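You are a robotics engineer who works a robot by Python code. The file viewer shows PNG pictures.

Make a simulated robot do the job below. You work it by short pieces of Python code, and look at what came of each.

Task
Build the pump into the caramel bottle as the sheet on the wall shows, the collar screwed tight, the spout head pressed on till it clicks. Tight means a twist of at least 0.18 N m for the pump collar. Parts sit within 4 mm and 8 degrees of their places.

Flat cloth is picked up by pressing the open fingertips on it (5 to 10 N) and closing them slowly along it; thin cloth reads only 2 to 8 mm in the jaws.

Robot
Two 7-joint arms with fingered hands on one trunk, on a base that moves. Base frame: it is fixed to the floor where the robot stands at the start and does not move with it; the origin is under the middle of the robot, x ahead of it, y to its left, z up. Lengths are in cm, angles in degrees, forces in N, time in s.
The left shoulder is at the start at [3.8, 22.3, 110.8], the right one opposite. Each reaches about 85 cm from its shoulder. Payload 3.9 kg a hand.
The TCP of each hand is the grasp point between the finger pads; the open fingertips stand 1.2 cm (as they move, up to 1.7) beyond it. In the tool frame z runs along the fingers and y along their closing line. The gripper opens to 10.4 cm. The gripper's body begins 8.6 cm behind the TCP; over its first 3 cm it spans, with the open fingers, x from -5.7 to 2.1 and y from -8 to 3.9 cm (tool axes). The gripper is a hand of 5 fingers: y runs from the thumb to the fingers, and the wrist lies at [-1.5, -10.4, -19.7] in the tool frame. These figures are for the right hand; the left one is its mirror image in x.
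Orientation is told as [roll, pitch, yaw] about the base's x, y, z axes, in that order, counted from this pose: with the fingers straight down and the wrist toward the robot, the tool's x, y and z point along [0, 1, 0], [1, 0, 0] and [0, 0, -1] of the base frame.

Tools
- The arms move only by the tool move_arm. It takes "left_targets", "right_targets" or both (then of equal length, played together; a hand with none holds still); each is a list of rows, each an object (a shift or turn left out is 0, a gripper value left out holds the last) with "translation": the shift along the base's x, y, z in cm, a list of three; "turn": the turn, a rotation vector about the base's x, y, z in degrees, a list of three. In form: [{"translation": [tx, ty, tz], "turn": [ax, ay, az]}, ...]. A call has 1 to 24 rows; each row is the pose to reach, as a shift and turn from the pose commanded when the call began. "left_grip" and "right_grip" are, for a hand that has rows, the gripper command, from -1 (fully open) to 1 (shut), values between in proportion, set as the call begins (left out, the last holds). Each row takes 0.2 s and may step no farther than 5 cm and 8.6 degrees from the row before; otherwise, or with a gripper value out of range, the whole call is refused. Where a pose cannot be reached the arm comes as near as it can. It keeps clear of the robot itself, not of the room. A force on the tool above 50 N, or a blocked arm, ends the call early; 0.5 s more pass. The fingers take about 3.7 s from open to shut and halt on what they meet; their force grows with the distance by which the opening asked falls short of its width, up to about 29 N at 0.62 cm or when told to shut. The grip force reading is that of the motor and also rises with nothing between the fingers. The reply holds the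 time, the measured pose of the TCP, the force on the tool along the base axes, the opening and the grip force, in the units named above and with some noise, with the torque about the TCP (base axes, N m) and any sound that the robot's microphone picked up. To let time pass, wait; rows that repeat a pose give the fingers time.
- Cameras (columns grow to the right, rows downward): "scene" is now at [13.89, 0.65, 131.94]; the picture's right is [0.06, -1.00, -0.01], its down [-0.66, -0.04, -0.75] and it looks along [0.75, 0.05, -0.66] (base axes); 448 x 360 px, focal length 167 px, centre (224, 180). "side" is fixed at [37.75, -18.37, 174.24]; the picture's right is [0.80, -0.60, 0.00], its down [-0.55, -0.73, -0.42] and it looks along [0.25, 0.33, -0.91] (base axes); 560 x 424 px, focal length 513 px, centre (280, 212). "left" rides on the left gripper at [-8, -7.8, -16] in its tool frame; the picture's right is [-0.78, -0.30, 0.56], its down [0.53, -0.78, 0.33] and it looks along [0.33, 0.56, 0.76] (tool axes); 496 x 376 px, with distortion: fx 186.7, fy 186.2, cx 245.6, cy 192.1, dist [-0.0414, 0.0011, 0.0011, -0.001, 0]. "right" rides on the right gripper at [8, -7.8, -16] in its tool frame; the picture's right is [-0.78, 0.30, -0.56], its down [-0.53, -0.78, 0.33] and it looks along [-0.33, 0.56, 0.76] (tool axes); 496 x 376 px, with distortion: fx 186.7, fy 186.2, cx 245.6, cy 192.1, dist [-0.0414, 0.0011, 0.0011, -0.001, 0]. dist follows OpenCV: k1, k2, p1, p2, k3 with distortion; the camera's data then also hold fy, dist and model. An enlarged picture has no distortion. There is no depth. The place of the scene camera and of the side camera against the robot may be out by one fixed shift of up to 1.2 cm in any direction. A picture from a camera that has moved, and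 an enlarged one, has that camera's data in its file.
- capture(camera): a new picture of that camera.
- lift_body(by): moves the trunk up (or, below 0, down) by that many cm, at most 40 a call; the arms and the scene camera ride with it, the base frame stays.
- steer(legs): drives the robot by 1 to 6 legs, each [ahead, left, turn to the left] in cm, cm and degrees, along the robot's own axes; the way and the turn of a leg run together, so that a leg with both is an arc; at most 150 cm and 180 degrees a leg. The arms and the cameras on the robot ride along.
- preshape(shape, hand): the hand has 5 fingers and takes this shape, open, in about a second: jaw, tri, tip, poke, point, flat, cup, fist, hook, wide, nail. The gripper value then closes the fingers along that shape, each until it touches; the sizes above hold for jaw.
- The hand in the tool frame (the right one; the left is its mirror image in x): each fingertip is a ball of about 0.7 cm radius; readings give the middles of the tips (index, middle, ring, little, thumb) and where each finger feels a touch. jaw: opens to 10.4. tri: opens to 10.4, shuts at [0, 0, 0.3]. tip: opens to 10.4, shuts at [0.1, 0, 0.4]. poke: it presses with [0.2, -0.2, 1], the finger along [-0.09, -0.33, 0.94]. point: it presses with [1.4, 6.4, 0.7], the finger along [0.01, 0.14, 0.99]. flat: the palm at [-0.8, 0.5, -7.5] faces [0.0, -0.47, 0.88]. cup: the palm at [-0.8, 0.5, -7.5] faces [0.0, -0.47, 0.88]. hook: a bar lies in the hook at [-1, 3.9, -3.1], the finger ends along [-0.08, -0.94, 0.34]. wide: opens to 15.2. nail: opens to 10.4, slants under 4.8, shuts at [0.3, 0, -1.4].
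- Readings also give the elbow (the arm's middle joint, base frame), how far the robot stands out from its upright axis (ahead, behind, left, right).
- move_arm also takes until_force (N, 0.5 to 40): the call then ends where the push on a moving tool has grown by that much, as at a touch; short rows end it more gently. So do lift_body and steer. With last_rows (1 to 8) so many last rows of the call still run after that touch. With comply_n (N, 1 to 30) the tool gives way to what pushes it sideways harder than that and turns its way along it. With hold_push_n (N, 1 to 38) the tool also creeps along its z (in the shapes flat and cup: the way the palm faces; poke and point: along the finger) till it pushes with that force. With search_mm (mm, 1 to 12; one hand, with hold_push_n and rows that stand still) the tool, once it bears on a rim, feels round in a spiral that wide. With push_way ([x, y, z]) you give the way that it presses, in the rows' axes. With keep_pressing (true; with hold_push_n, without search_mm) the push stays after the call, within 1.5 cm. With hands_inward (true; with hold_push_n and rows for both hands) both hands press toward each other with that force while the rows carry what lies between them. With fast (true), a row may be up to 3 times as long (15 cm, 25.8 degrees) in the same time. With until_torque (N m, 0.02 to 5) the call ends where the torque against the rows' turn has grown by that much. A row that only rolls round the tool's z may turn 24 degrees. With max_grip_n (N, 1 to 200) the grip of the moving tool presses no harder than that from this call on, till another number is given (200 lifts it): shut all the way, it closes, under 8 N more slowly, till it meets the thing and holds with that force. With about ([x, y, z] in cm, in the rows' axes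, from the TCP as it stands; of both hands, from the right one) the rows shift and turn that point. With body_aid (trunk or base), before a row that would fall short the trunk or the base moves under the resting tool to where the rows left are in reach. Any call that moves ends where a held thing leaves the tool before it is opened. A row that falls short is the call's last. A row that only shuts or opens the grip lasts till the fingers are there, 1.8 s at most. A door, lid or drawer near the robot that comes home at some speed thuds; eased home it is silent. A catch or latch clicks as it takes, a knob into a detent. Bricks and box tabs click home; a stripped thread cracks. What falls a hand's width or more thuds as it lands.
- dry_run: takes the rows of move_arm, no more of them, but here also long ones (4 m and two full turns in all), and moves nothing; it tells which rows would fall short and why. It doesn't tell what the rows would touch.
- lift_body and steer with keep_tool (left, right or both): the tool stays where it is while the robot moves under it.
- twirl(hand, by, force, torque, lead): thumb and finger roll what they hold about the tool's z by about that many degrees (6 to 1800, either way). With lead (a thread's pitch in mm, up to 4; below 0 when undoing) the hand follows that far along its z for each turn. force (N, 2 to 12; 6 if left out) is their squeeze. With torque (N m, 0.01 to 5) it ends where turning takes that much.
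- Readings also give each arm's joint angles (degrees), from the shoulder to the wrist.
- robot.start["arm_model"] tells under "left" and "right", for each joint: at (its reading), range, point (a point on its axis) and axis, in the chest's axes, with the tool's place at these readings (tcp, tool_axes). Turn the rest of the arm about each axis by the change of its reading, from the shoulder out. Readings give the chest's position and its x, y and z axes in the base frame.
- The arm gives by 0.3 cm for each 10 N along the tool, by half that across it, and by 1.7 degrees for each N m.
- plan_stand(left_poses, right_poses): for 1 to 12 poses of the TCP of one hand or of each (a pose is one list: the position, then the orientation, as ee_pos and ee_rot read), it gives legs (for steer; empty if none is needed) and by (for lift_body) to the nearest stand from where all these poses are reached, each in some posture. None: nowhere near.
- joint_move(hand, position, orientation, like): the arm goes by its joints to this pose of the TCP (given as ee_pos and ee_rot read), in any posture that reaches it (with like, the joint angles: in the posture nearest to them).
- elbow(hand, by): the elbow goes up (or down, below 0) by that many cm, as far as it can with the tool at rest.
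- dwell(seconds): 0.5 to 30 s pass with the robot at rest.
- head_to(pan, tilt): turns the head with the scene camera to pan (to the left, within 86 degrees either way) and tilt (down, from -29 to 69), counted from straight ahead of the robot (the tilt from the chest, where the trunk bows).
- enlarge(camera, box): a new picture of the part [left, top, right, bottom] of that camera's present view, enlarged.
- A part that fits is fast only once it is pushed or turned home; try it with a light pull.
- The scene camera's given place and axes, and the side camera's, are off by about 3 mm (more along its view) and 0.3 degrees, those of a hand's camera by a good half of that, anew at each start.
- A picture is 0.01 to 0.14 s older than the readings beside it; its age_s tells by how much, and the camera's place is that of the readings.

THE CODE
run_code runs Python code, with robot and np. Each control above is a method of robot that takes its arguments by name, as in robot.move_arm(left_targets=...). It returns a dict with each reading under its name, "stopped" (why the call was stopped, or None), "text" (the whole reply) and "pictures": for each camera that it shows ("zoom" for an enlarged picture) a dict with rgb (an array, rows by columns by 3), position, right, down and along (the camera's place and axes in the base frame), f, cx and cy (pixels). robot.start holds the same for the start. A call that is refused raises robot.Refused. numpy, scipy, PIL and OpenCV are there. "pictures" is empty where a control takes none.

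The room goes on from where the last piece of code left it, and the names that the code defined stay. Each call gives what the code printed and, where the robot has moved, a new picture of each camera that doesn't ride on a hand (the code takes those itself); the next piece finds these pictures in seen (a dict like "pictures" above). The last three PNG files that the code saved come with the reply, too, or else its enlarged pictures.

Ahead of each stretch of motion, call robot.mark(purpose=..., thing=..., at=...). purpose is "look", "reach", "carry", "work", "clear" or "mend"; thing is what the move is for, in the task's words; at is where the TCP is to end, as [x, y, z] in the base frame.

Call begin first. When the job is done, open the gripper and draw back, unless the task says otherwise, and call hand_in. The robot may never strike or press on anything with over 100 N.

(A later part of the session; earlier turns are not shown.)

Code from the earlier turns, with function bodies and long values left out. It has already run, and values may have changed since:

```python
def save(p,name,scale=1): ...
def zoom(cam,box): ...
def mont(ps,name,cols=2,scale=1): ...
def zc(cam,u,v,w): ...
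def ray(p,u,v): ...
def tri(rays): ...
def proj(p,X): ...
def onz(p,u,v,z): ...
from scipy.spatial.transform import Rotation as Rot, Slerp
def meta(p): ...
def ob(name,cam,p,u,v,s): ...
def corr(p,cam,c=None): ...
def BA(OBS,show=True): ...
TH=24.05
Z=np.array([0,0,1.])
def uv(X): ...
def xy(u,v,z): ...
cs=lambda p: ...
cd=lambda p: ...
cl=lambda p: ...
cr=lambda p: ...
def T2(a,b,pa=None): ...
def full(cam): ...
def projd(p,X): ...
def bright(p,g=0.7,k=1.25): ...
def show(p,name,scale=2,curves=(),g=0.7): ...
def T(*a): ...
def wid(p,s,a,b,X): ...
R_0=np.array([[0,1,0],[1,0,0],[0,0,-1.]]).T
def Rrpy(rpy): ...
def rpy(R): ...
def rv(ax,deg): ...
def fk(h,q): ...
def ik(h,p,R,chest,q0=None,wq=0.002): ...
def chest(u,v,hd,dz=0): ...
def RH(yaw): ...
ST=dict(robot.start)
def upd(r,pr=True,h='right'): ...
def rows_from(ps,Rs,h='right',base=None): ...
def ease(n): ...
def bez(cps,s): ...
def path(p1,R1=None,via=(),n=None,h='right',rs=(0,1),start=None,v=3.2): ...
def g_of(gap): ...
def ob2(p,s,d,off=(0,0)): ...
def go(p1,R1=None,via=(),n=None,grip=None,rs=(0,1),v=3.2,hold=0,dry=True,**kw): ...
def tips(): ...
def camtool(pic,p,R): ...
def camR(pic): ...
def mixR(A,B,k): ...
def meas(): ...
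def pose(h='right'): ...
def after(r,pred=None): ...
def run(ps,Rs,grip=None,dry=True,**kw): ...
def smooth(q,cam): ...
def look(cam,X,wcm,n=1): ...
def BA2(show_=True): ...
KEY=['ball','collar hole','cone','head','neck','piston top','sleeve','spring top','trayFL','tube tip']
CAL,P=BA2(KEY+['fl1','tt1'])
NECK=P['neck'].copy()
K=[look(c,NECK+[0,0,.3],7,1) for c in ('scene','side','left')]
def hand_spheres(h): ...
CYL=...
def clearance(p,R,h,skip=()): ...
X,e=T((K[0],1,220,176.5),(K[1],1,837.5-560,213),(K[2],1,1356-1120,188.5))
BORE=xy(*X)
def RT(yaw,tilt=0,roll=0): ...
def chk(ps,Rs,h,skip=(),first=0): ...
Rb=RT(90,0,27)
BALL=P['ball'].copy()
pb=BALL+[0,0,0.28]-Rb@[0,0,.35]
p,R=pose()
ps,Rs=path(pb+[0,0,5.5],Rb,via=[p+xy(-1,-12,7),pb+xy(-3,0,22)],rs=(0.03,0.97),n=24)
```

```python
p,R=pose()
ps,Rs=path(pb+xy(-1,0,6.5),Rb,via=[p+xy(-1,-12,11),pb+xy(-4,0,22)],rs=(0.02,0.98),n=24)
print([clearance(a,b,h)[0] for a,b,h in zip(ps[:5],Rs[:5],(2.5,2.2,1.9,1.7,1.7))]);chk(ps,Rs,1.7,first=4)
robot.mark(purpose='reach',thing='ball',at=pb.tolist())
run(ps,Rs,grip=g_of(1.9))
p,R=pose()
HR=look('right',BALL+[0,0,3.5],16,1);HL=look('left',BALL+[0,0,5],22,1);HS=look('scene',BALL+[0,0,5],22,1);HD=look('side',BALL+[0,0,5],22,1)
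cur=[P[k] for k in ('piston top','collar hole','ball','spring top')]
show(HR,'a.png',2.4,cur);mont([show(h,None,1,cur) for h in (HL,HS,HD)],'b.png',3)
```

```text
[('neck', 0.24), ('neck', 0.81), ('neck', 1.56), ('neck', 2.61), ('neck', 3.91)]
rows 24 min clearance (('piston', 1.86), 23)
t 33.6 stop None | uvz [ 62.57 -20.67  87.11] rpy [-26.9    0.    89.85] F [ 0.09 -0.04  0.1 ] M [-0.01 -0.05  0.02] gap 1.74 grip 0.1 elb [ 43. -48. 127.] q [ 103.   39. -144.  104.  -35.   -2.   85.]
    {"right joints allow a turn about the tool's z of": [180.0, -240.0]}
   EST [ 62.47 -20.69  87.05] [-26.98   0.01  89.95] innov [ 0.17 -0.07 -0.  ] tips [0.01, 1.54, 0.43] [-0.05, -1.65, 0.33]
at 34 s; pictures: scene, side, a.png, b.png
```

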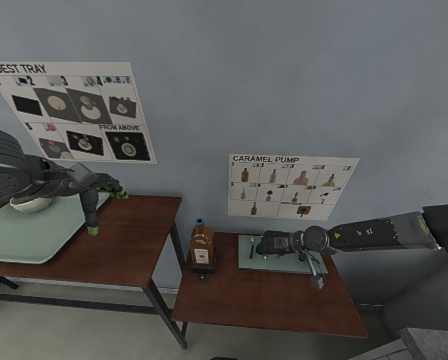

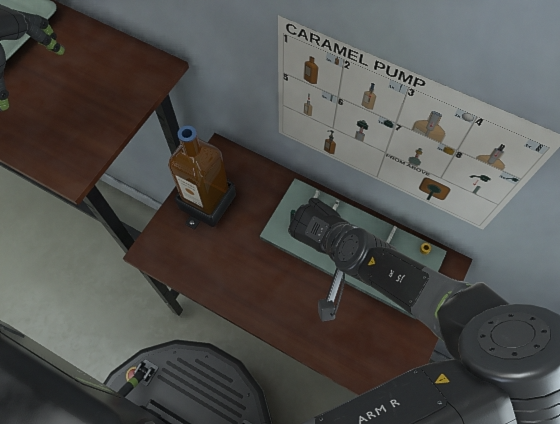

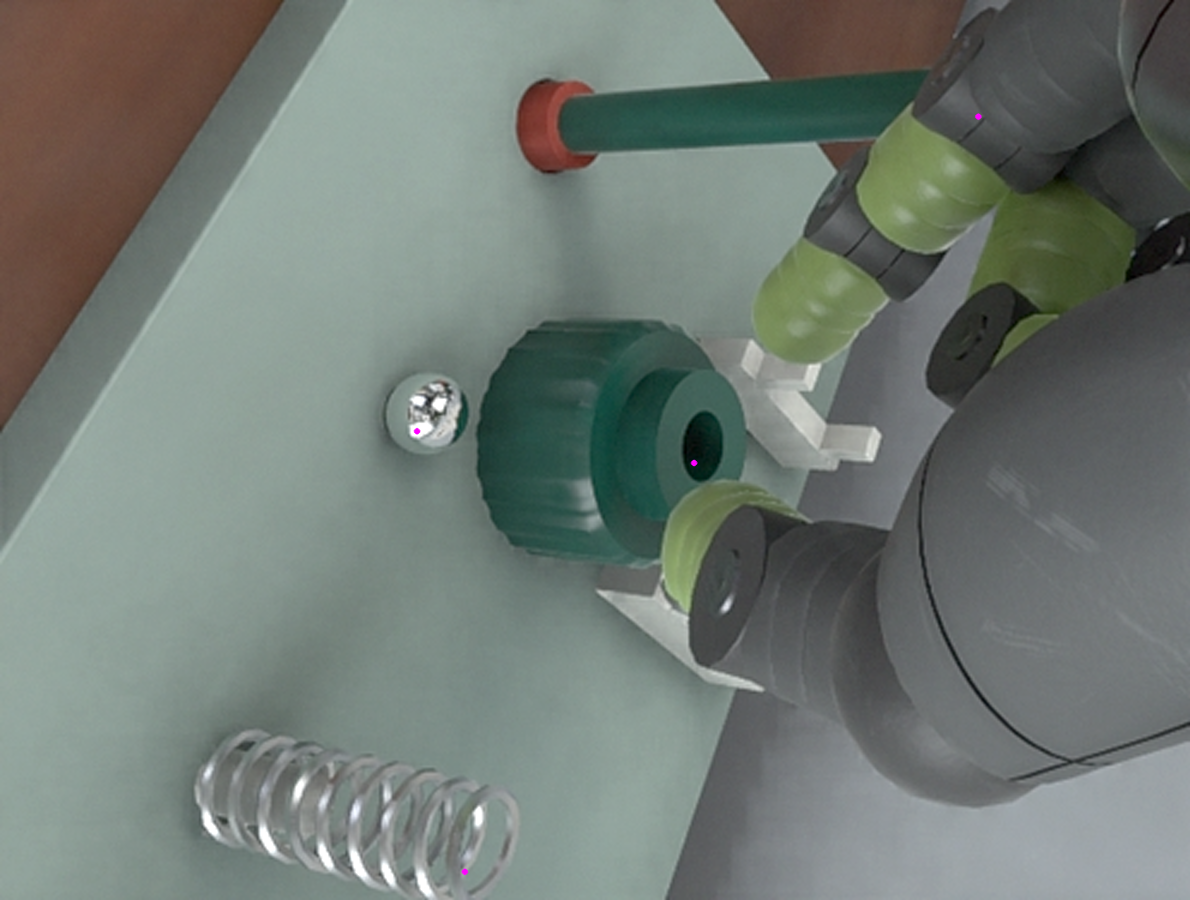

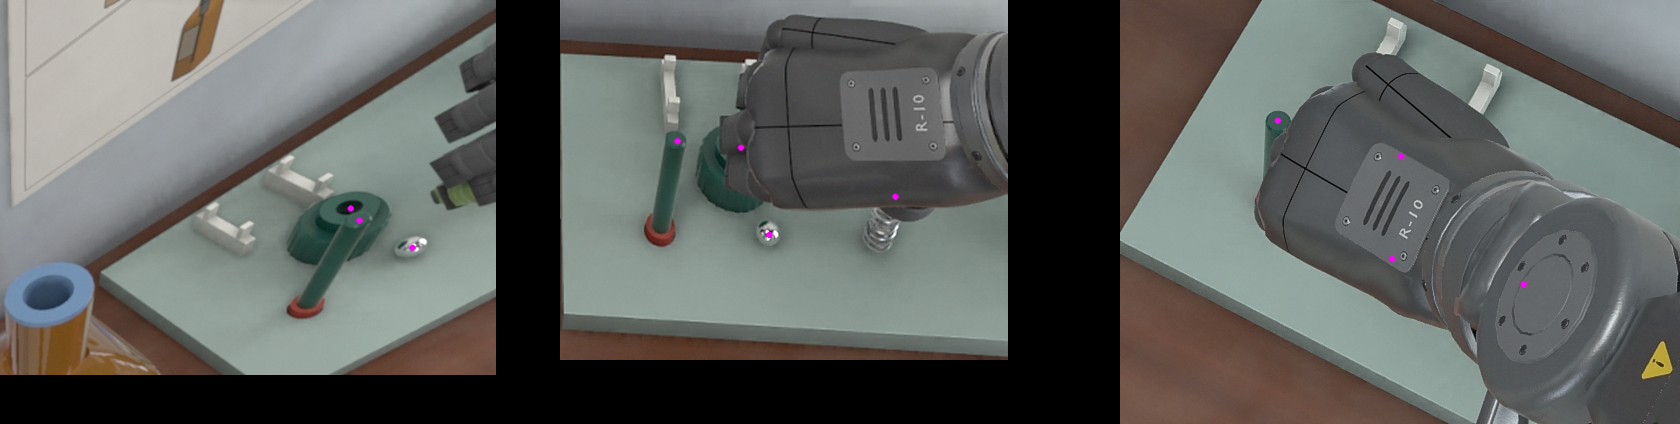

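```python
ob2(HR,2.4,{'ball':(426.5,413.5),'collar hole':(702,446)})
HR2=look('right',xy(63,-14,81),22,1)
CAL,P=BA2(KEY+['bore'])
HT=look('right',pose()[0],6,1)
mont([show(corr(dict(HR2['raw'],rgb=HR2['rgb']),'right'),None,1.6,[P[k] for k in ('trayFL','trayBL','ball','collar hole','post1')]),show(HT,None,1.6,list(tips()[[0,4]]))],'a.png')
```

```text
rms 1.0298829867617336 base [ 0.12 -0.04 -0.  ] lastN [-0.    0.01 -0.   -0.   -0.   -0.  ]
[[ 0.44 -0.24 -0.64  0.14 -0.15  0.19]
 [ 0.38 -0.98  0.4   0.16  0.31 -0.01]
 [ 0.06  0.21  0.07  0.08  0.01  0.07]
 [ 0.03 -0.03 -0.18 -0.19 -0.06 -0.07]]
ball [ 63.42 -20.56  80.09] [0.04 0.05 0.1 ]
bore [ 61.04   3.78 103.73] [0.05 0.07 0.06]
collar hole [ 66.62 -19.17  82.65] [0.04 0.05 0.09]
cone [ 70.82 -22.92  82.18] [0.06 0.05 0.13]
head [ 63.84 -35.52  81.84] [0.07 0.05 0.13]
neck [ 61.01   3.73 103.42] [0.05 0.07 0.06]
piston top [ 63.45 -15.07  87.86] [0.04 0.05 0.09]
sleeve [ 71.97 -40.11  81.06] [0.08 0.06 0.13]
spring top [ 63.35 -26.08  84.28] [0.09 0.06 0.15]
trayFL [ 58.98 -10.07  79.59] [0.05 0.06 0.12]
tube tip [ 70.79 -37.11  82.2 ] [0.08 0.06 0.13]
at 34 s; pictures: a.png
```

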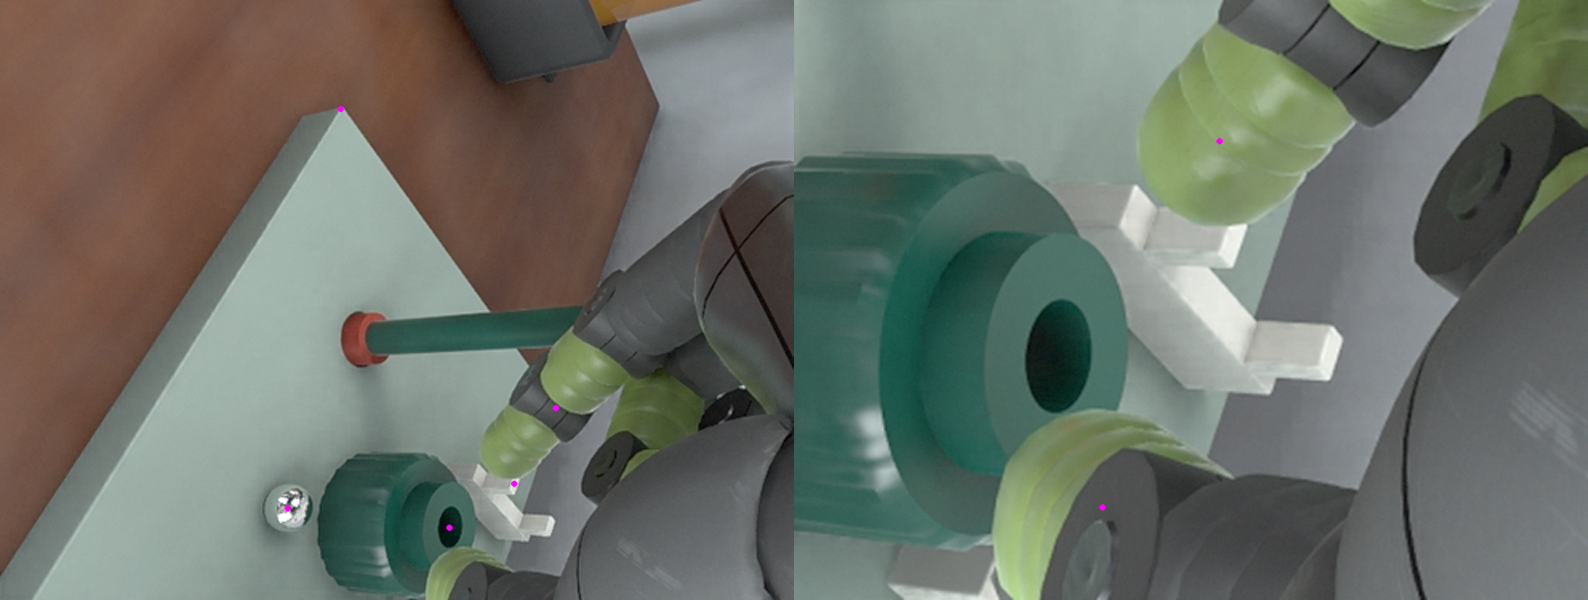

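```python
def setcyl():
    for k,n in (('piston','piston top'),('spring','spring top'),('collar','collar hole'),('boss','collar hole'),('head','head'),('sleeve','sleeve')):
        if k in CYL: q=uv(P[n]);CYL[k]=(q[0],q[1])+CYL[k][2:]
setcyl()
BALL=P['ball'].copy()
pb=BALL+[0,0,0.25]-Rb@[-.02,-.03,.36]
go(pb+xy(-0.15,0,2.0),Rb,n=5)
p,R=pose()
HR=look('right',BALL+xy(0,-2,2),14,1);HL=look('left',BALL+[0,0,5],22,1);HS=look('scene',BALL+[0,0,4],20,1);HD=look('side',BALL+[0,0,5],22,1)
cur=[P[k] for k in ('piston top','collar hole','ball','spring top')]
show(HR,'a.png',2.4,cur);mont([show(h,None,1,cur) for h in (HL,HS,HD)],'b.png',3)
print(clearance(p,R,1.6),clearance(pb,R,1.6))
```

```text
t 34.9 stop None | uvz [ 63.08 -20.78  82.77] rpy [-26.9    0.    89.85] F [-0.14 -0.81  0.3 ] M [-0.   -0.01  0.01] gap 1.74 grip 0.1 elb [ 44. -48. 123.] q [  93.   39. -138.   98.  -37.   -1.   82.]
    {"right joints allow a turn about the tool's z of": [190.0, -240.0]}
   EST [ 63.08 -20.58  82.67] [-26.97   0.01  89.97] innov [-0.02 -0.18  0.07] tips [0.01, 1.54, 0.43] [-0.05, -1.65, 0.33]
[('collar', 0.83), ('spring', 1.16), ('piston', 1.34)] [('collar', 0.54), ('spring', 0.96), ('piston', 1.24)]
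at 35 s; pictures: scene, side, a.png, b.png
```

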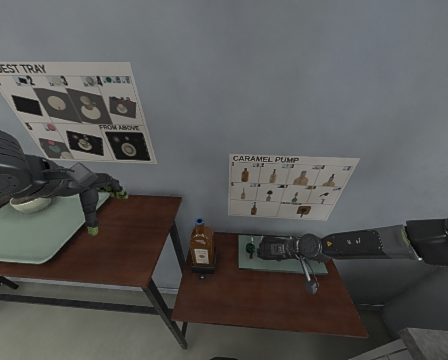

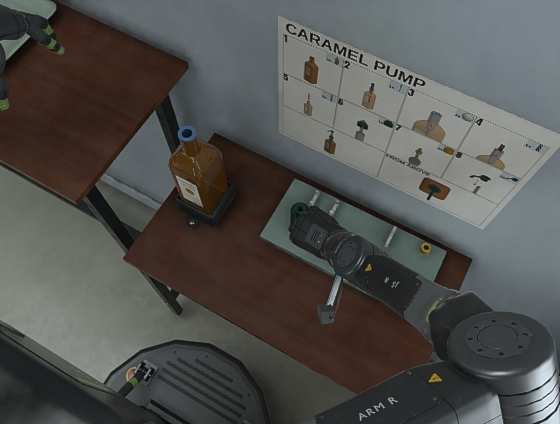

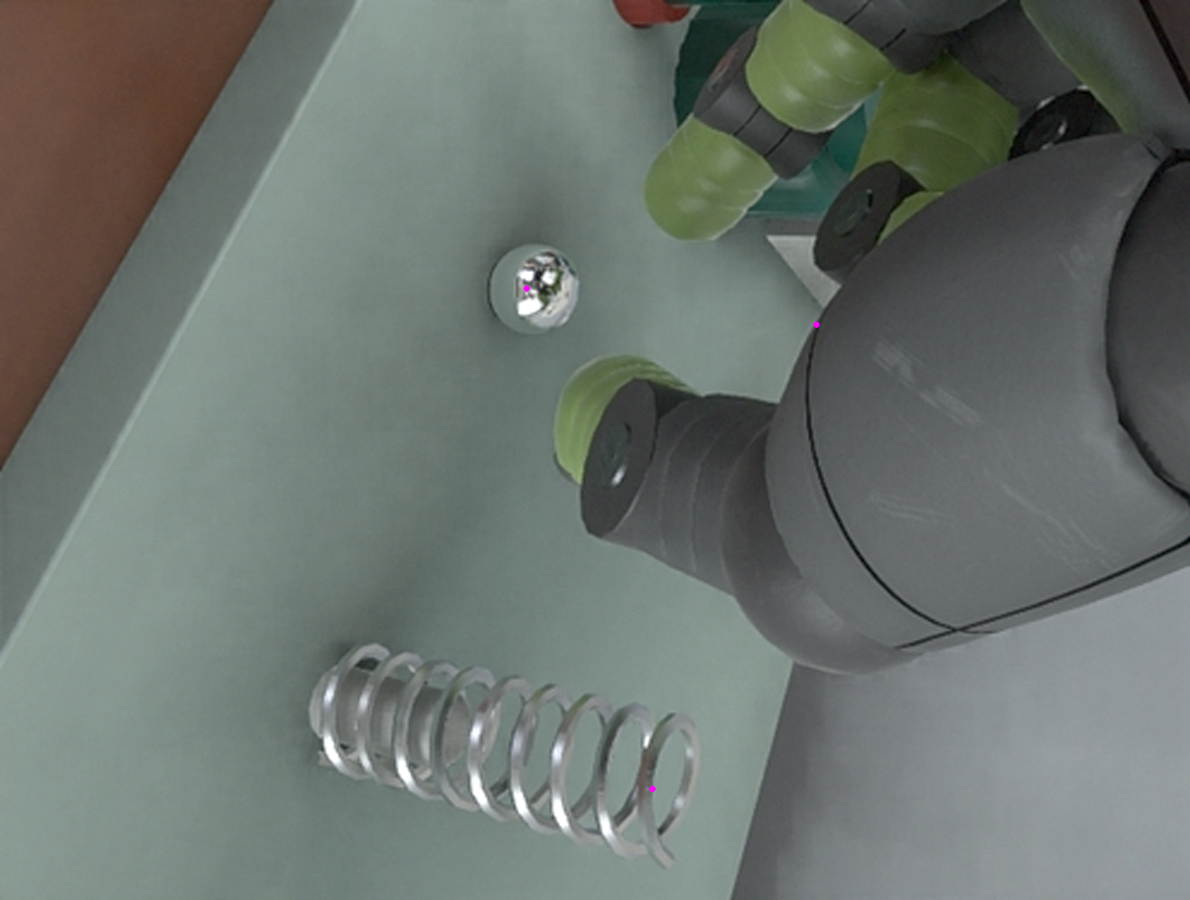

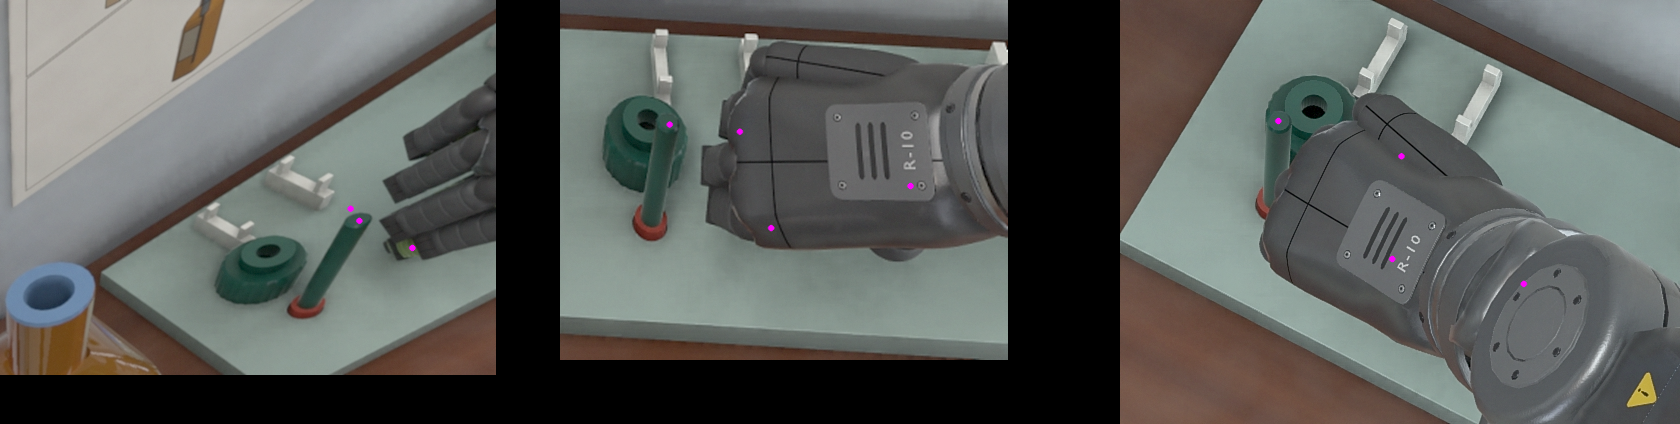

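```python
print('collar now',T((HL,1,268,250.5),(HD,1,1314.5-1120,106)))
ob2(HR,2.4,{'ball':(534.5,288.5)})
CAL,P=BA2(['ball','bore','trayFL'])
o,d=ray(corr(HR['raw'],'right'),534.5/2.4,288.5/2.4);BALL=o+d*((P['ball']-o)@d);print(uv(BALL))
pb=BALL+[0,0,0.22]-Rb@[-.02,-.03,.36]
go(pb,Rb,n=5,until_force=2.5)
p,R=pose()
HR=look('right',p,7,1);show(HR,'a.png',2,[BALL,p+R@[0,0,.35]]);print(uv(tips()[[0,4]]))
```

```text
collar now (array([ 66.98, -15.  ,  82.68]), [0.06, 0.06])
rms 1.0221954547651244 base [ 0.11 -0.06 -0.01] lastN [-0.04 -0.   -0.    0.   -0.01  0.  ]
[[ 0.44 -0.27 -0.58  0.14 -0.15  0.19]
 [ 0.38 -0.99  0.43  0.17  0.31 -0.02]
 [ 0.06  0.19  0.06  0.07  0.01  0.07]
 [ 0.03 -0.04 -0.18 -0.18 -0.06 -0.07]]
ball [ 63.42 -20.54  80.15] [0.04 0.05 0.1 ]
bore [ 61.04   3.78 103.75] [0.05 0.07 0.06]
trayFL [ 59.   -10.06  79.63] [0.05 0.06 0.11]
[ 63.45 -20.52  80.19]
t 36.3 stop None | uvz [ 63.34 -20.37  80.78] rpy [-27.    -0.1   90.35] F [ 0.59 -0.15  1.9 ] M [ 0.01 -0.    0.02] gap 1.78 grip 0.0 elb [ 43. -48. 121.] q [  88.   39. -134.   95.  -38.   -0.   81.]
    {'right_touch': [[0.32, 1.87, 1.26], None, None, None, None], "right joints allow a turn about the tool's z of": [200.0, -240.0]}
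   EST [ 63.29 -20.49  80.74] [-27.01  -0.01  90.09] innov [0.07 0.01 0.08] tips [0.01, 1.54, 0.43] [-0.05, -1.65, 0.33]
[[ 63.47 -18.95  80.35]
 [ 63.49 -22.14  80.47]]
at 36 s; pictures: scene, side, a.png
```

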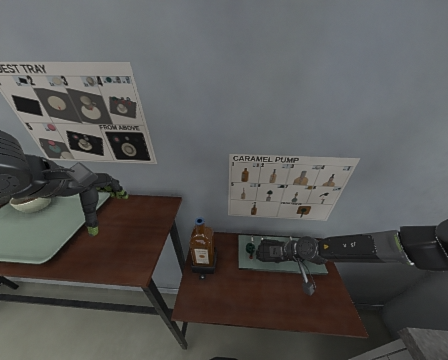

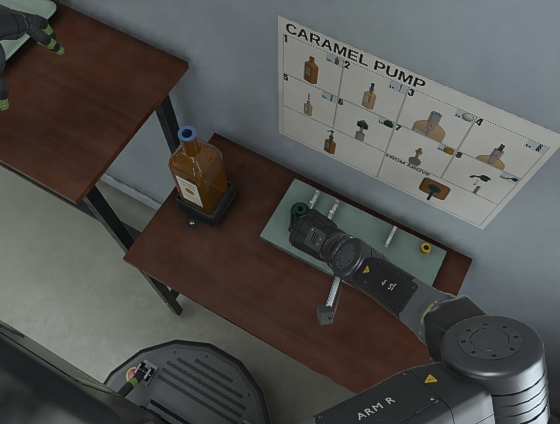

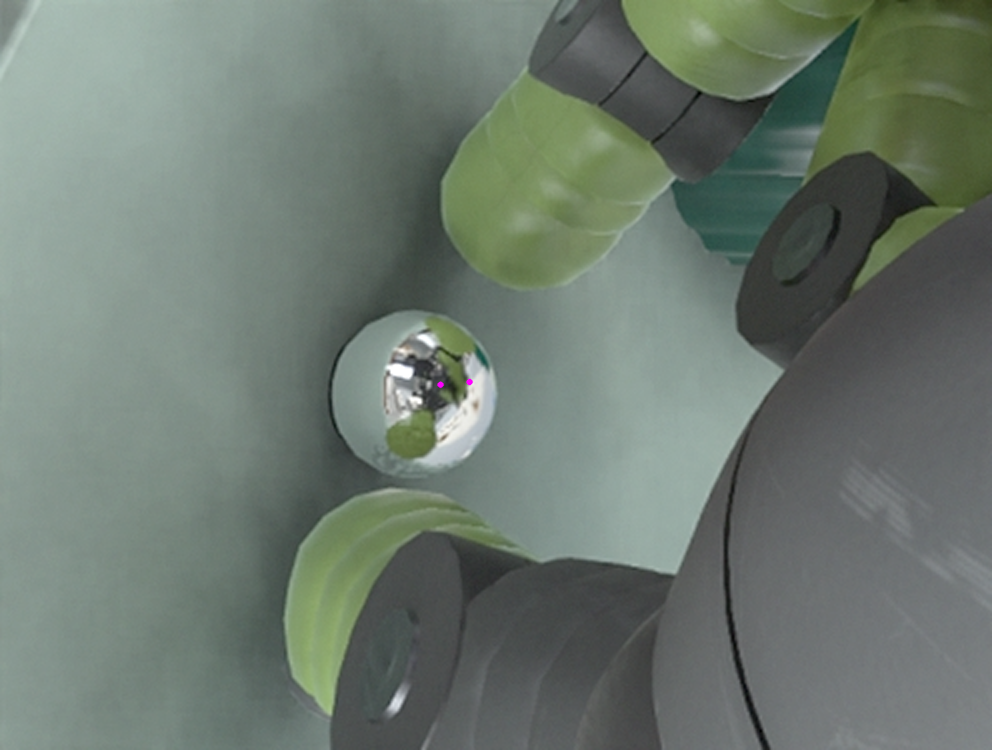

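```python
def intool(pic,u,v,axis=1,val=0.):
    p,R=pic['pose'];o,d=ray(pic,u,v);o=R.T@(o-p);d=R.T@d
    return o+d*(val-o[axis])/d[axis]
p,R=pose()
for z in (79.95,80.05,80.15): print(uv(onz(HR,414/2,393.5/2,z)))
print(uv(p+R@[0,0,.35]))
run([p]*2,[R]*2,grip=1,max_grip_n=6)
p,R=pose()
HR=look('right',p,7,1);show(HR,'a.png',2,[p+R@[0,0,.35]]);print(uv(tips()[[0,4]]))
```

```text
[ 63.49 -20.58  79.95]
[ 63.37 -20.65  80.05]
[ 63.24 -20.72  80.15]
[ 63.45 -20.49  80.43]
t 37.8 stop None | uvz [ 63.25 -20.49  80.89] rpy [-27.    -0.1   90.35] F [-0.12  0.71  3.2 ] M [ 0.04 -0.01  0.  ] gap 0.53 grip 5.0 elb [ 43. -48. 121.] q [  88.   39. -135.   95.  -38.   -0.   81.]
    {'left_mean force': [0.08, -0.03, 0.0], 'right_mean force': [-0.2, 0.81, 2.93], 'right_touch': [[0.19, 0.43, 0.63], None, None, None, [0.02, -0.63, 0.61]], "right joints allow a turn about the tool's z of": [200.0, -240.0]}
   EST [ 63.29 -20.48  80.78] [-27.    -0.01  90.15] innov [0.   0.03 0.13] tips [0.15, 0.93, 0.43] [0.0, -1.12, 0.34]
[[ 63.35 -19.55  80.33]
 [ 63.45 -21.6   80.48]]
at 38 s; pictures: scene, side, a.png
```

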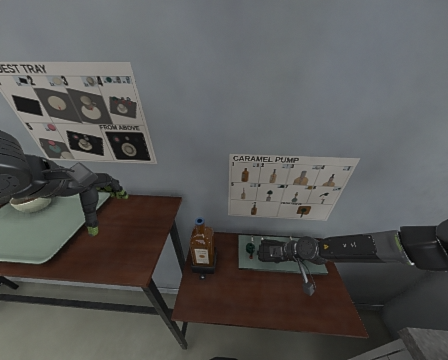

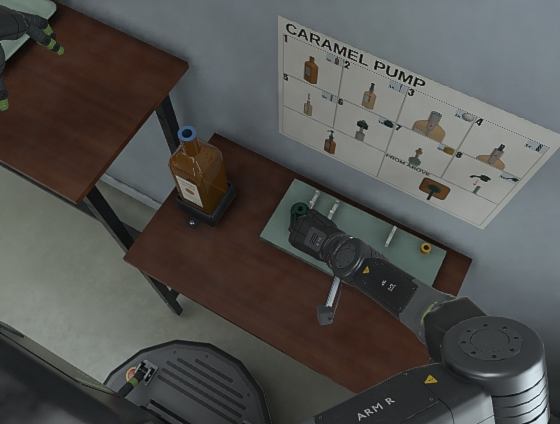

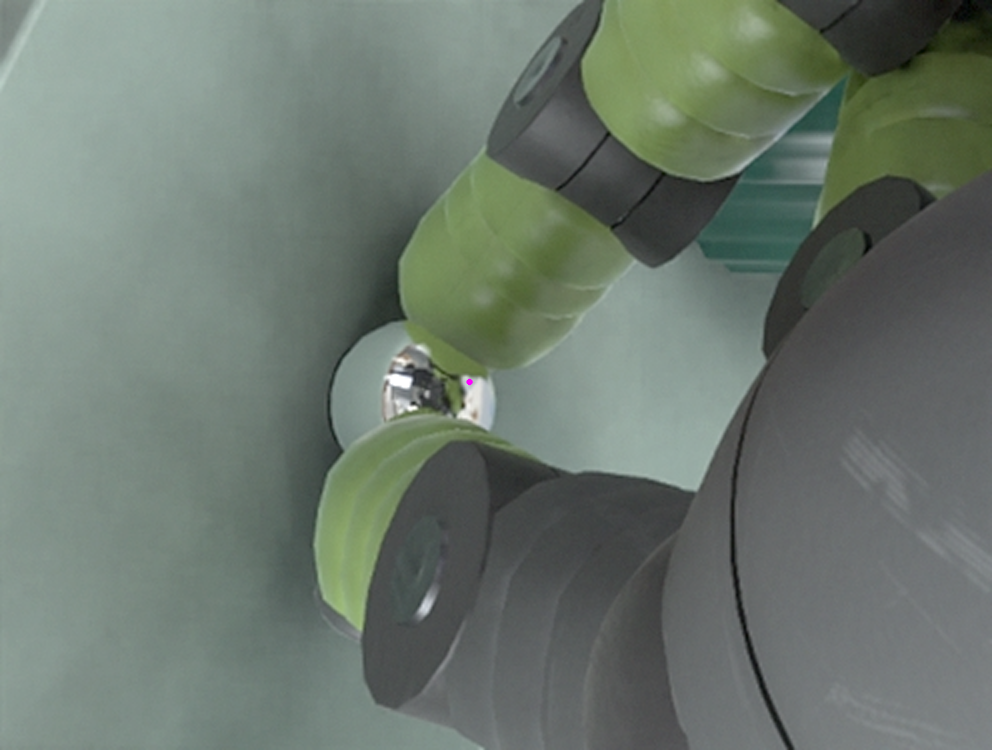

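```python
robot.mark(purpose='carry',thing='ball',at=(P['bore']+[0,0,1.4]).tolist())
H0=HR
p,R=pose()
run([p+[0,0,z] for z in (.1,.25,.4)],[R]*3)
p,R=pose()
HR=look('right',p,7,1)
mont([show(H0,None,1.6),show(HR,None,1.6)],'a.png')
```

```text
t 38.9 stop None | uvz [ 63.29 -20.31  81.23] rpy [-27.    -0.1   90.35] F [0.74 1.42 2.  ] M [ 0.04  0.01 -0.02] gap 0.42 grip 4.7 elb [ 43. -48. 121.] q [  89.   39. -135.   96.  -38.   -0.   81.]
    {'right_touch': [[0.2, 0.31, 0.67], None, None, None, [0.21, -0.42, 0.69]], "right joints allow a turn about the tool's z of": [200.0, -240.0]}
   EST [ 63.28 -20.44  81.21] [-27.    -0.01  90.2 ] innov [-0.03  0.14  0.11] tips [0.17, 0.7, 0.41] [0.08, -0.88, 0.21]
at 39 s; pictures: scene, side, a.png
```

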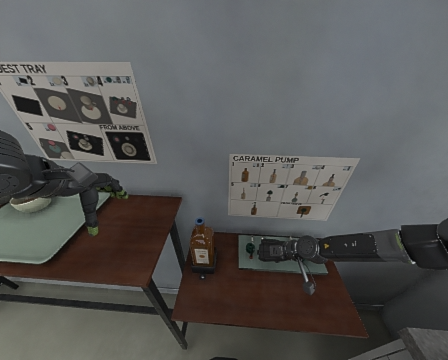

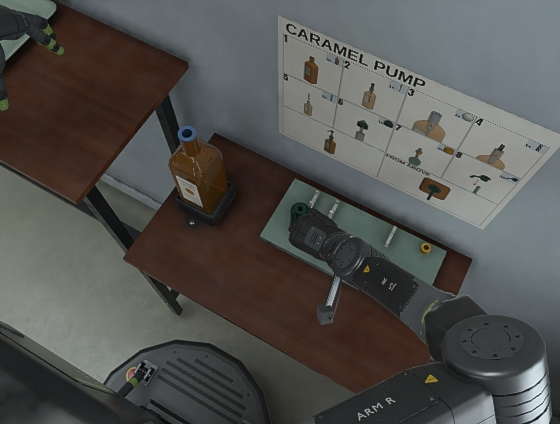

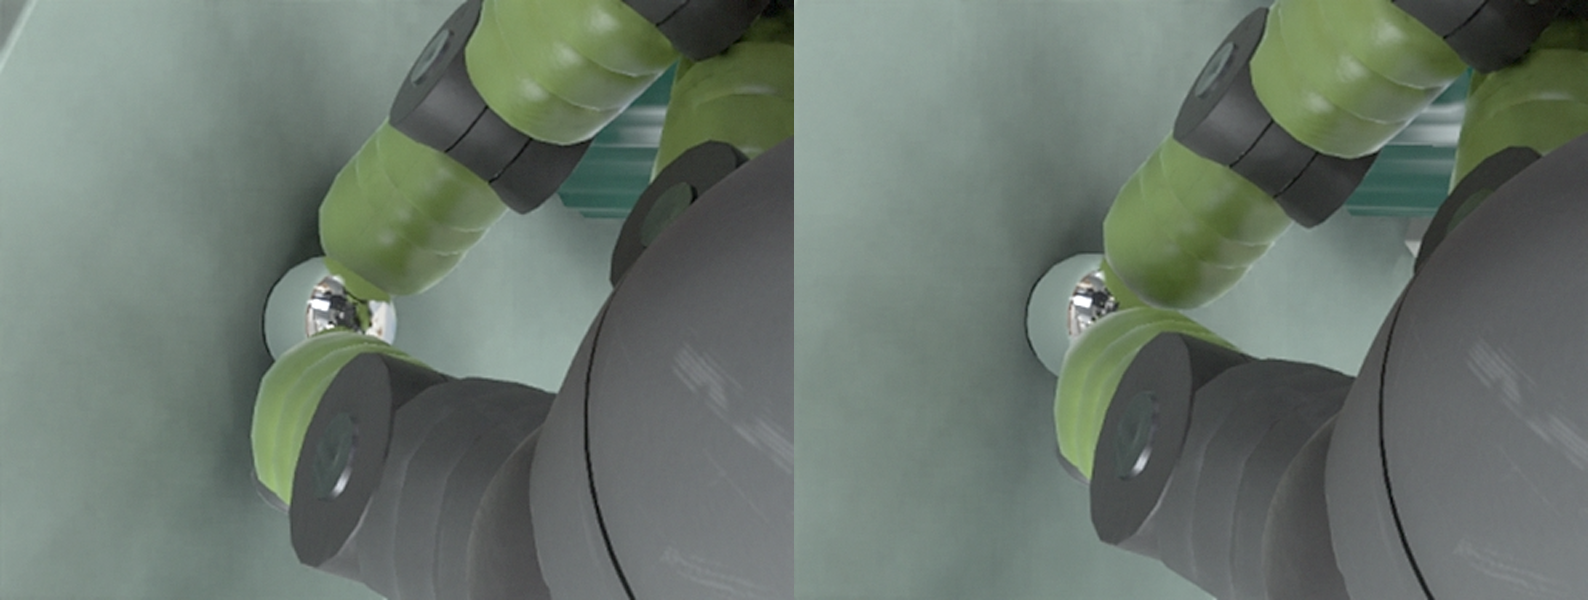

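```python
CYL['collar']=(67,-15,1.95,81.8);CYL['boss']=(67,-15,1.2,82.7)
hs_tip=hand_spheres
def hs_nail(h):
    S=hs_tip(h);out=[]
    ch=[[((.3,h,-.8),.75),((.3,h+1.4,-1.6),1.1),((.4,h+2.2,-3.1),1.2),((.9,2.5,-6.8),1.5),((.9,-1,-10),1.5)],
        [((.3,-h,-.8),.8),((.2,-h-1.7,-2.0),1.2),((0,-2.8-.5*h,-5),1.7),((.3,-3,-9.5),2.1)]]
    for c in ch:
        for (a,ra),(b,rb) in zip(c[:-1],c[1:]):
            for t in np.linspace(0,1,5): out.append(np.r_[np.array(a)*(1-t)+np.array(b)*t,ra*(1-t)+rb*t])
    S[:len(out)]=out;return S
hand_spheres=hs_nail
for yaw in range(-30,91,10):
    print(yaw,[clearance(xy(63.42,-20.6,80.3)-RT(yaw,0,r)@[.3,0,-.8],RT(yaw,0,r),1.8)[:2] for r in (0,10,20)])
```

```text
-30 [[('spring', -0.5), ('cr10', 1.83)], [('spring', -0.04), ('piston', 0.92)], [('piston', -0.57), ('bottle', -0.16)]]
-20 [[('spring', -0.96), ('cr11', 1.33)], [('spring', -0.32), ('cr11', 1.05)], [('piston', 0.03), ('bottle', 0.28)]]
-10 [[('spring', -0.84), ('cr11', 0.96)], [('spring', -0.19), ('cr11', 0.83)], [('piston', 0.09), ('spring', 0.72)]]
0 [[('spring', -0.53), ('cr11', 0.88)], [('spring', 0.2), ('cr11', 0.92)], [('piston', 0.12), ('cr10', 1.0)]]
10 [[('spring', -0.37), ('cr11', 1.09)], [('spring', 0.5), ('cr10', 1.24)], [('piston', 0.29), ('collar', 0.99)]]
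20 [[('spring', 0.05), ('collar', 1.13)], [('spring', 0.73), ('collar', 0.76)], [('piston', 0.32), ('collar', 0.39)]]
30 [[('collar', 0.56), ('spring', 0.68)], [('collar', 0.25), ('boss', 0.79)], [('collar', -0.07), ('piston', 0.18)]]
40 [[('collar', 0.13), ('boss', 0.61)], [('collar', -0.09), ('boss', 0.38)], [('collar', -0.3), ('piston', -0.07)]]
50 [[('collar', -0.14), ('boss', 0.3)], [('collar', -0.22), ('boss', 0.22)], [('collar', -0.3), ('piston', -0.02)]]
60 [[('collar', -0.17), ('spring', 0.23)], [('collar', -0.13), ('boss', 0.36)], [('collar', -0.07), ('piston', -0.0)]]
70 [[('spring', -0.27), ('collar', 0.04)], [('piston', 0.13), ('collar', 0.2)], [('piston', -0.14), ('collar', 0.36)]]
80 [[('spring', -0.57), ('piston', -0.02)], [('spring', -0.23), ('piston', -0.18)], [('piston', -0.24), ('spring', 0.26)]]
90 [[('spring', -0.56), ('piston', -0.16)], [('spring', -0.57), ('piston', -0.08)], [('spring', -0.31), ('piston', 0.08)]]
at 39 s; pictures: none, as the robot has not moved
```

```python
hand_spheres=hs_tip
p,R=pose();Rn=RT(20,0,10)
ps,Rs=path(xy(62.8,-20.6,88.0),Rn,via=[p+[0,0,6]],rs=(0.2,1))
if chk(ps,Rs,1.7)>0.6:
    robot.mark(purpose='mend',thing='ball',at=xy(63.4,-20.6,79.6).tolist())
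    run(ps,Rs,grip=g_of(1.9),max_grip_n=5)
    r=after(robot.preshape(shape='nail',hand='right'),pose())
    p,R=pose()
    go(p+xy(0.3,0,-1.5),Rn,n=6,grip=g_of(2.2),hold=1)
    print(ST['right_fingertips'])
    p,R=pose()
    HL=look('left',p+R@[0,-1,-2],20,1);HR=look('right',p+R@[0,0,1],16,1)
    grid=[np.array([p+R@[0.3,y,z] for y in np.arange(-7,7,1.) for z in np.arange(-8,2,1.)])]
    show(HL,'a.png',2.4,grid+[p+R@[.3,0,0],p+R@[.3,-5,-5],p+R@[.3,5,-5],p+R@[.3,0,-5]]);show(HR,'b.png',2.4,list(tips()[[0,4]])+[P['ball']])
```

```text
rows 16 min clearance (('piston', 0.4), 6)
at 39 s; pictures: none, as the robot has not moved
```

```python
p,R=pose()
ps,Rs=path(xy(62.3,-20.8,88.5),Rn,via=[p+xy(-2,-.3,6)],rs=(0.25,1))
if chk(ps,Rs,1.7)>0.8:
    robot.mark(purpose='mend',thing='ball',at=xy(63.4,-20.6,79.6).tolist())
    run(ps,Rs,grip=g_of(1.9),max_grip_n=5)
    r=after(robot.preshape(shape='nail',hand='right'),pose())
    p,R=pose()
    go(p+xy(0.6,0.2,-2),Rn,n=14,grip=g_of(2.2),max_grip_n=30)
    print(ST['right_fingertips'])
    p,R=pose()
    HL=look('left',p+R@[0,-1,-2],20,1);HR=look('right',p+R@[0,0,1],16,1)
    grid=[np.array([p+R@[0.3,y,z] for y in np.arange(-7,7,1.) for z in np.arange(-8,2,1.)])]
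    show(HL,'a.png',2.4,grid+[p+R@[.3,0,0],p+R@[.3,-5,-5],p+R@[.3,5,-5],p+R@[.3,0,-5]]);show(HR,'b.png',2.4,list(tips()[[0,4]])+[P['ball']])
```

```text
rows 17 min clearance (('spring', 1.02), 0)
t 42.7 stop None | uvz [ 62.28 -20.83  88.38] rpy [-9.9   0.3  19.95] F [-0.53 -0.2   0.6 ] M [ 0.01 -0.03  0.01] gap 1.91 grip 0.0 elb [ 44. -47. 124.] q [  95.   38. -125.  113.   34.  -54.   79.]
    {"right joints allow a turn about the tool's z of": [120.0, -40.0]}
   EST [ 62.28 -20.81  88.48] [-9.98  0.1  20.02] innov [-0.06 -0.05 -0.07] tips [0.04, 1.6, 0.37] [-0.1, -1.57, 0.21]
t 43.6 stop None | uvz [ 62.29 -20.85  88.39] rpy [-10.     0.1   20.25] F [ 0.54  0.96 -0.4 ] M [-0.01  0.    0.02] gap 9.16 grip 0.1 elb [ 44. -47. 124.] q [  95.   38. -125.  113.   34.  -54.   79.]
   EST [ 62.28 -20.83  88.47] [-9.99  0.14 20.09] innov [-0.01 -0.04 -0.03] tips [-0.09, 5.71, 0.16] [0.04, -5.82, 0.22]
t 49.0 stop None | uvz [ 62.89 -20.41  86.37] rpy [-10.1    0.2   19.95] F [0.69 0.57 0.4 ] M [ 0.    0.01 -0.01] gap 2.2 grip 0.1 elb [ 45. -46. 123.] q [  91.   36. -124.  110.   32.  -53.   80.]
    {"right joints allow a turn about the tool's z of": [120.0, -40.0]}
   EST [ 62.9  -20.59  86.45] [-10.03   0.06  19.98] innov [ 0.05  0.14 -0.07] tips [0.23, 1.77, -1.4] [0.3, -1.83, -1.45]
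[[0.23, 1.77, -1.4], [-0.93, -0.32, -4.78], [-2.52, -0.64, -5.49], [-3.57, -0.9, -6.18], [0.3, -1.83, -1.45]]
at 49 s; pictures: scene, side, a.png, b.png
```

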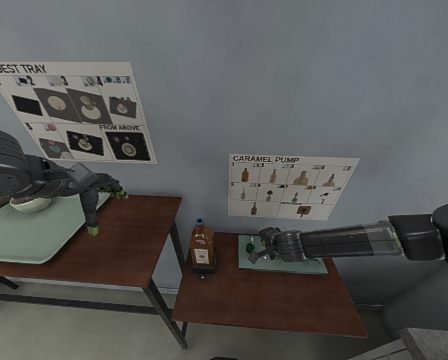

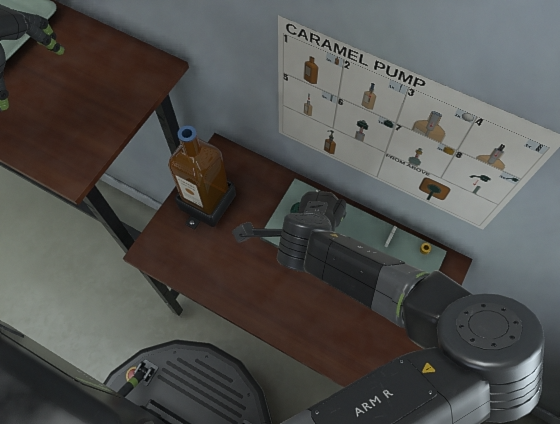

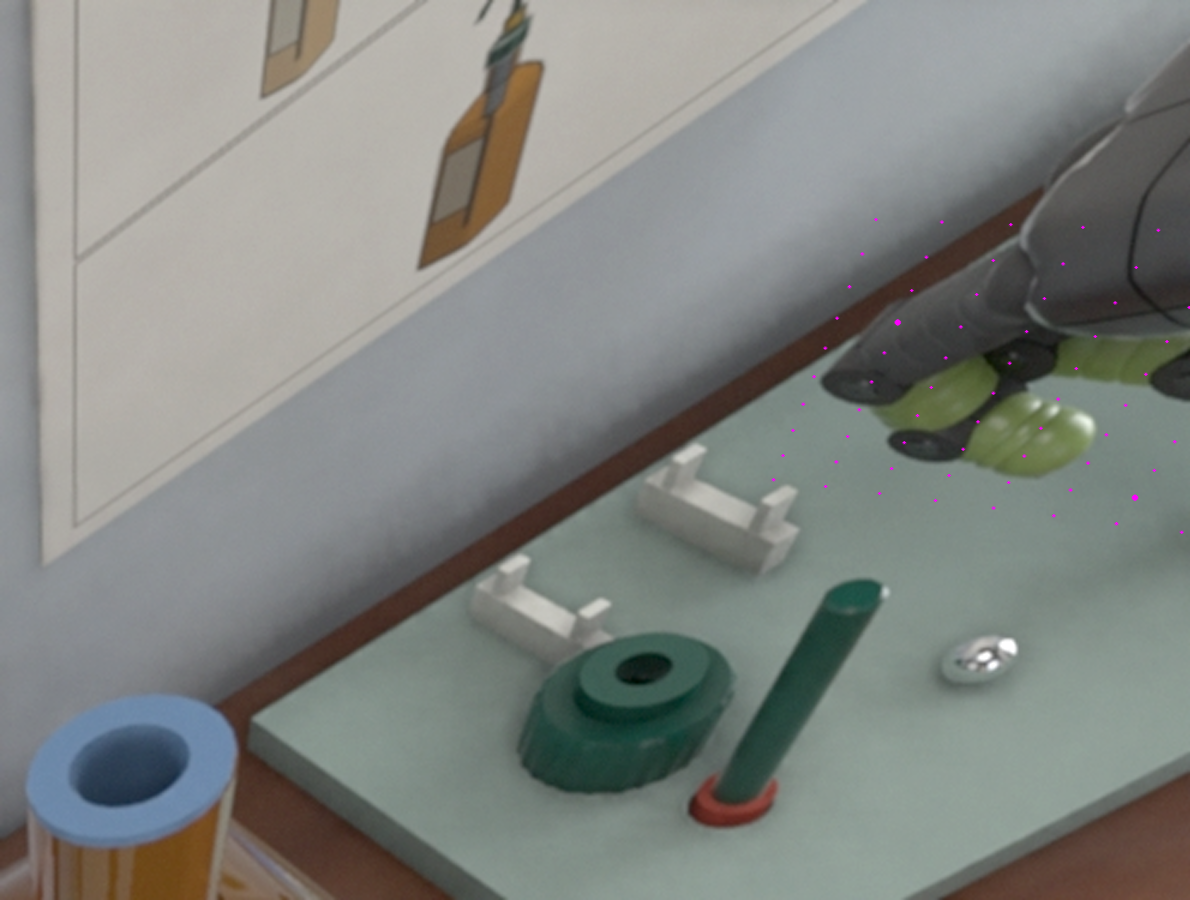

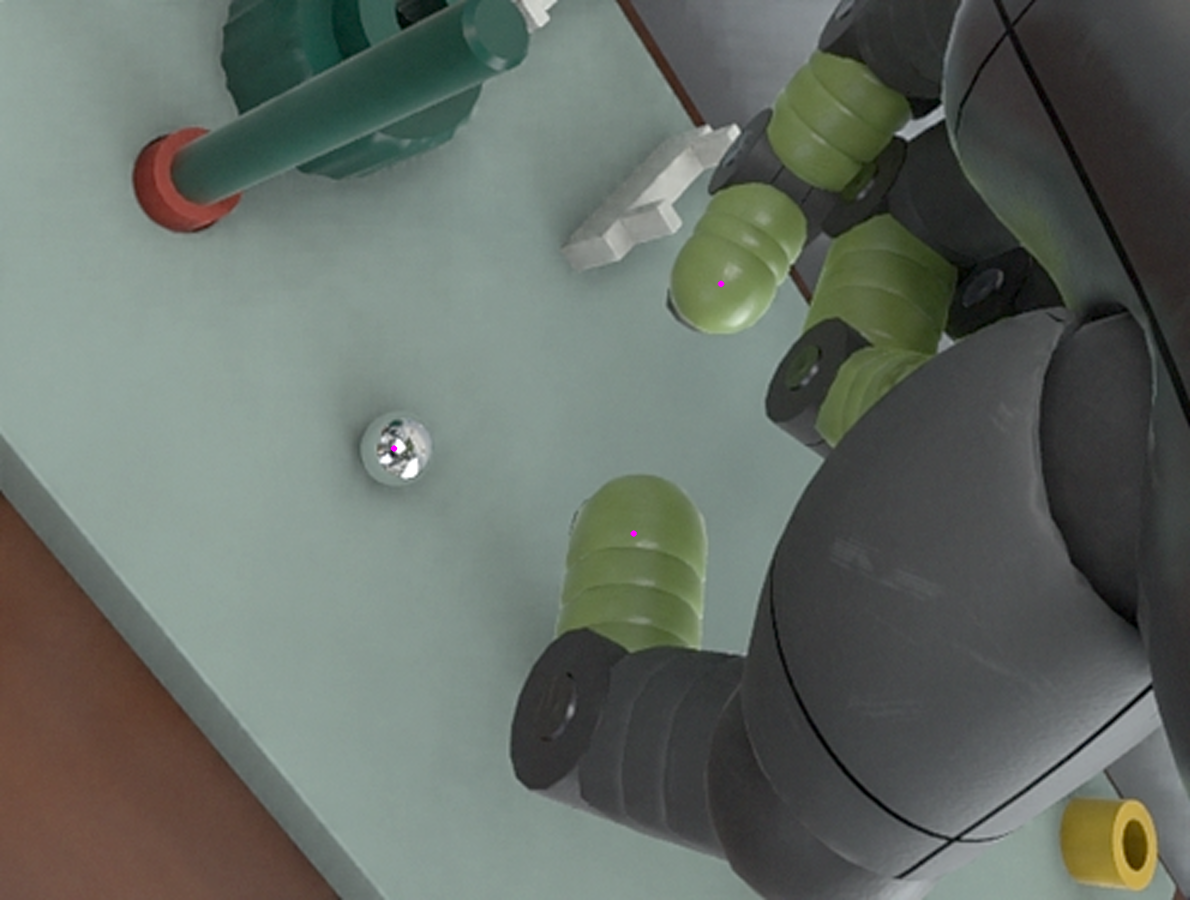

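```python
p,R=pose()
N1=look('right',p+R@[.3,0,-1.2],7,2);N2=look('left',p+R@[.3,2.5,-1.5],6,2);N3=look('scene',p+R@[.3,-1,-1.5],16,2);N4=look('side',p+R@[.3,-1,-1.5],20,2)
mont([show(n,None,1.5,list(tips()[[0,4]])) for n in (N1,N2,N3,N4)],'a.png')
for nm,a,b in [('DIP',(928,445),(734,157)),('PIP',(860,385),(843,10))]:
    X,e=tri([ray(HL,a[0]/2.4,a[1]/2.4),ray(HR,b[0]/2.4,b[1]/2.4)]);print(nm,R.T@(X-p),e)
print('thumb IP side',intool(HR,560/2.4,708/2.4,0,1.35))
```

```text
DIP [ 0.71  3.5  -1.58] [0.04, 0.04]
PIP [ 0.85  5.02 -3.54] [0.09, 0.09]
thumb IP side [ 1.35 -4.42 -3.16]
at 49 s; pictures: a.png
```

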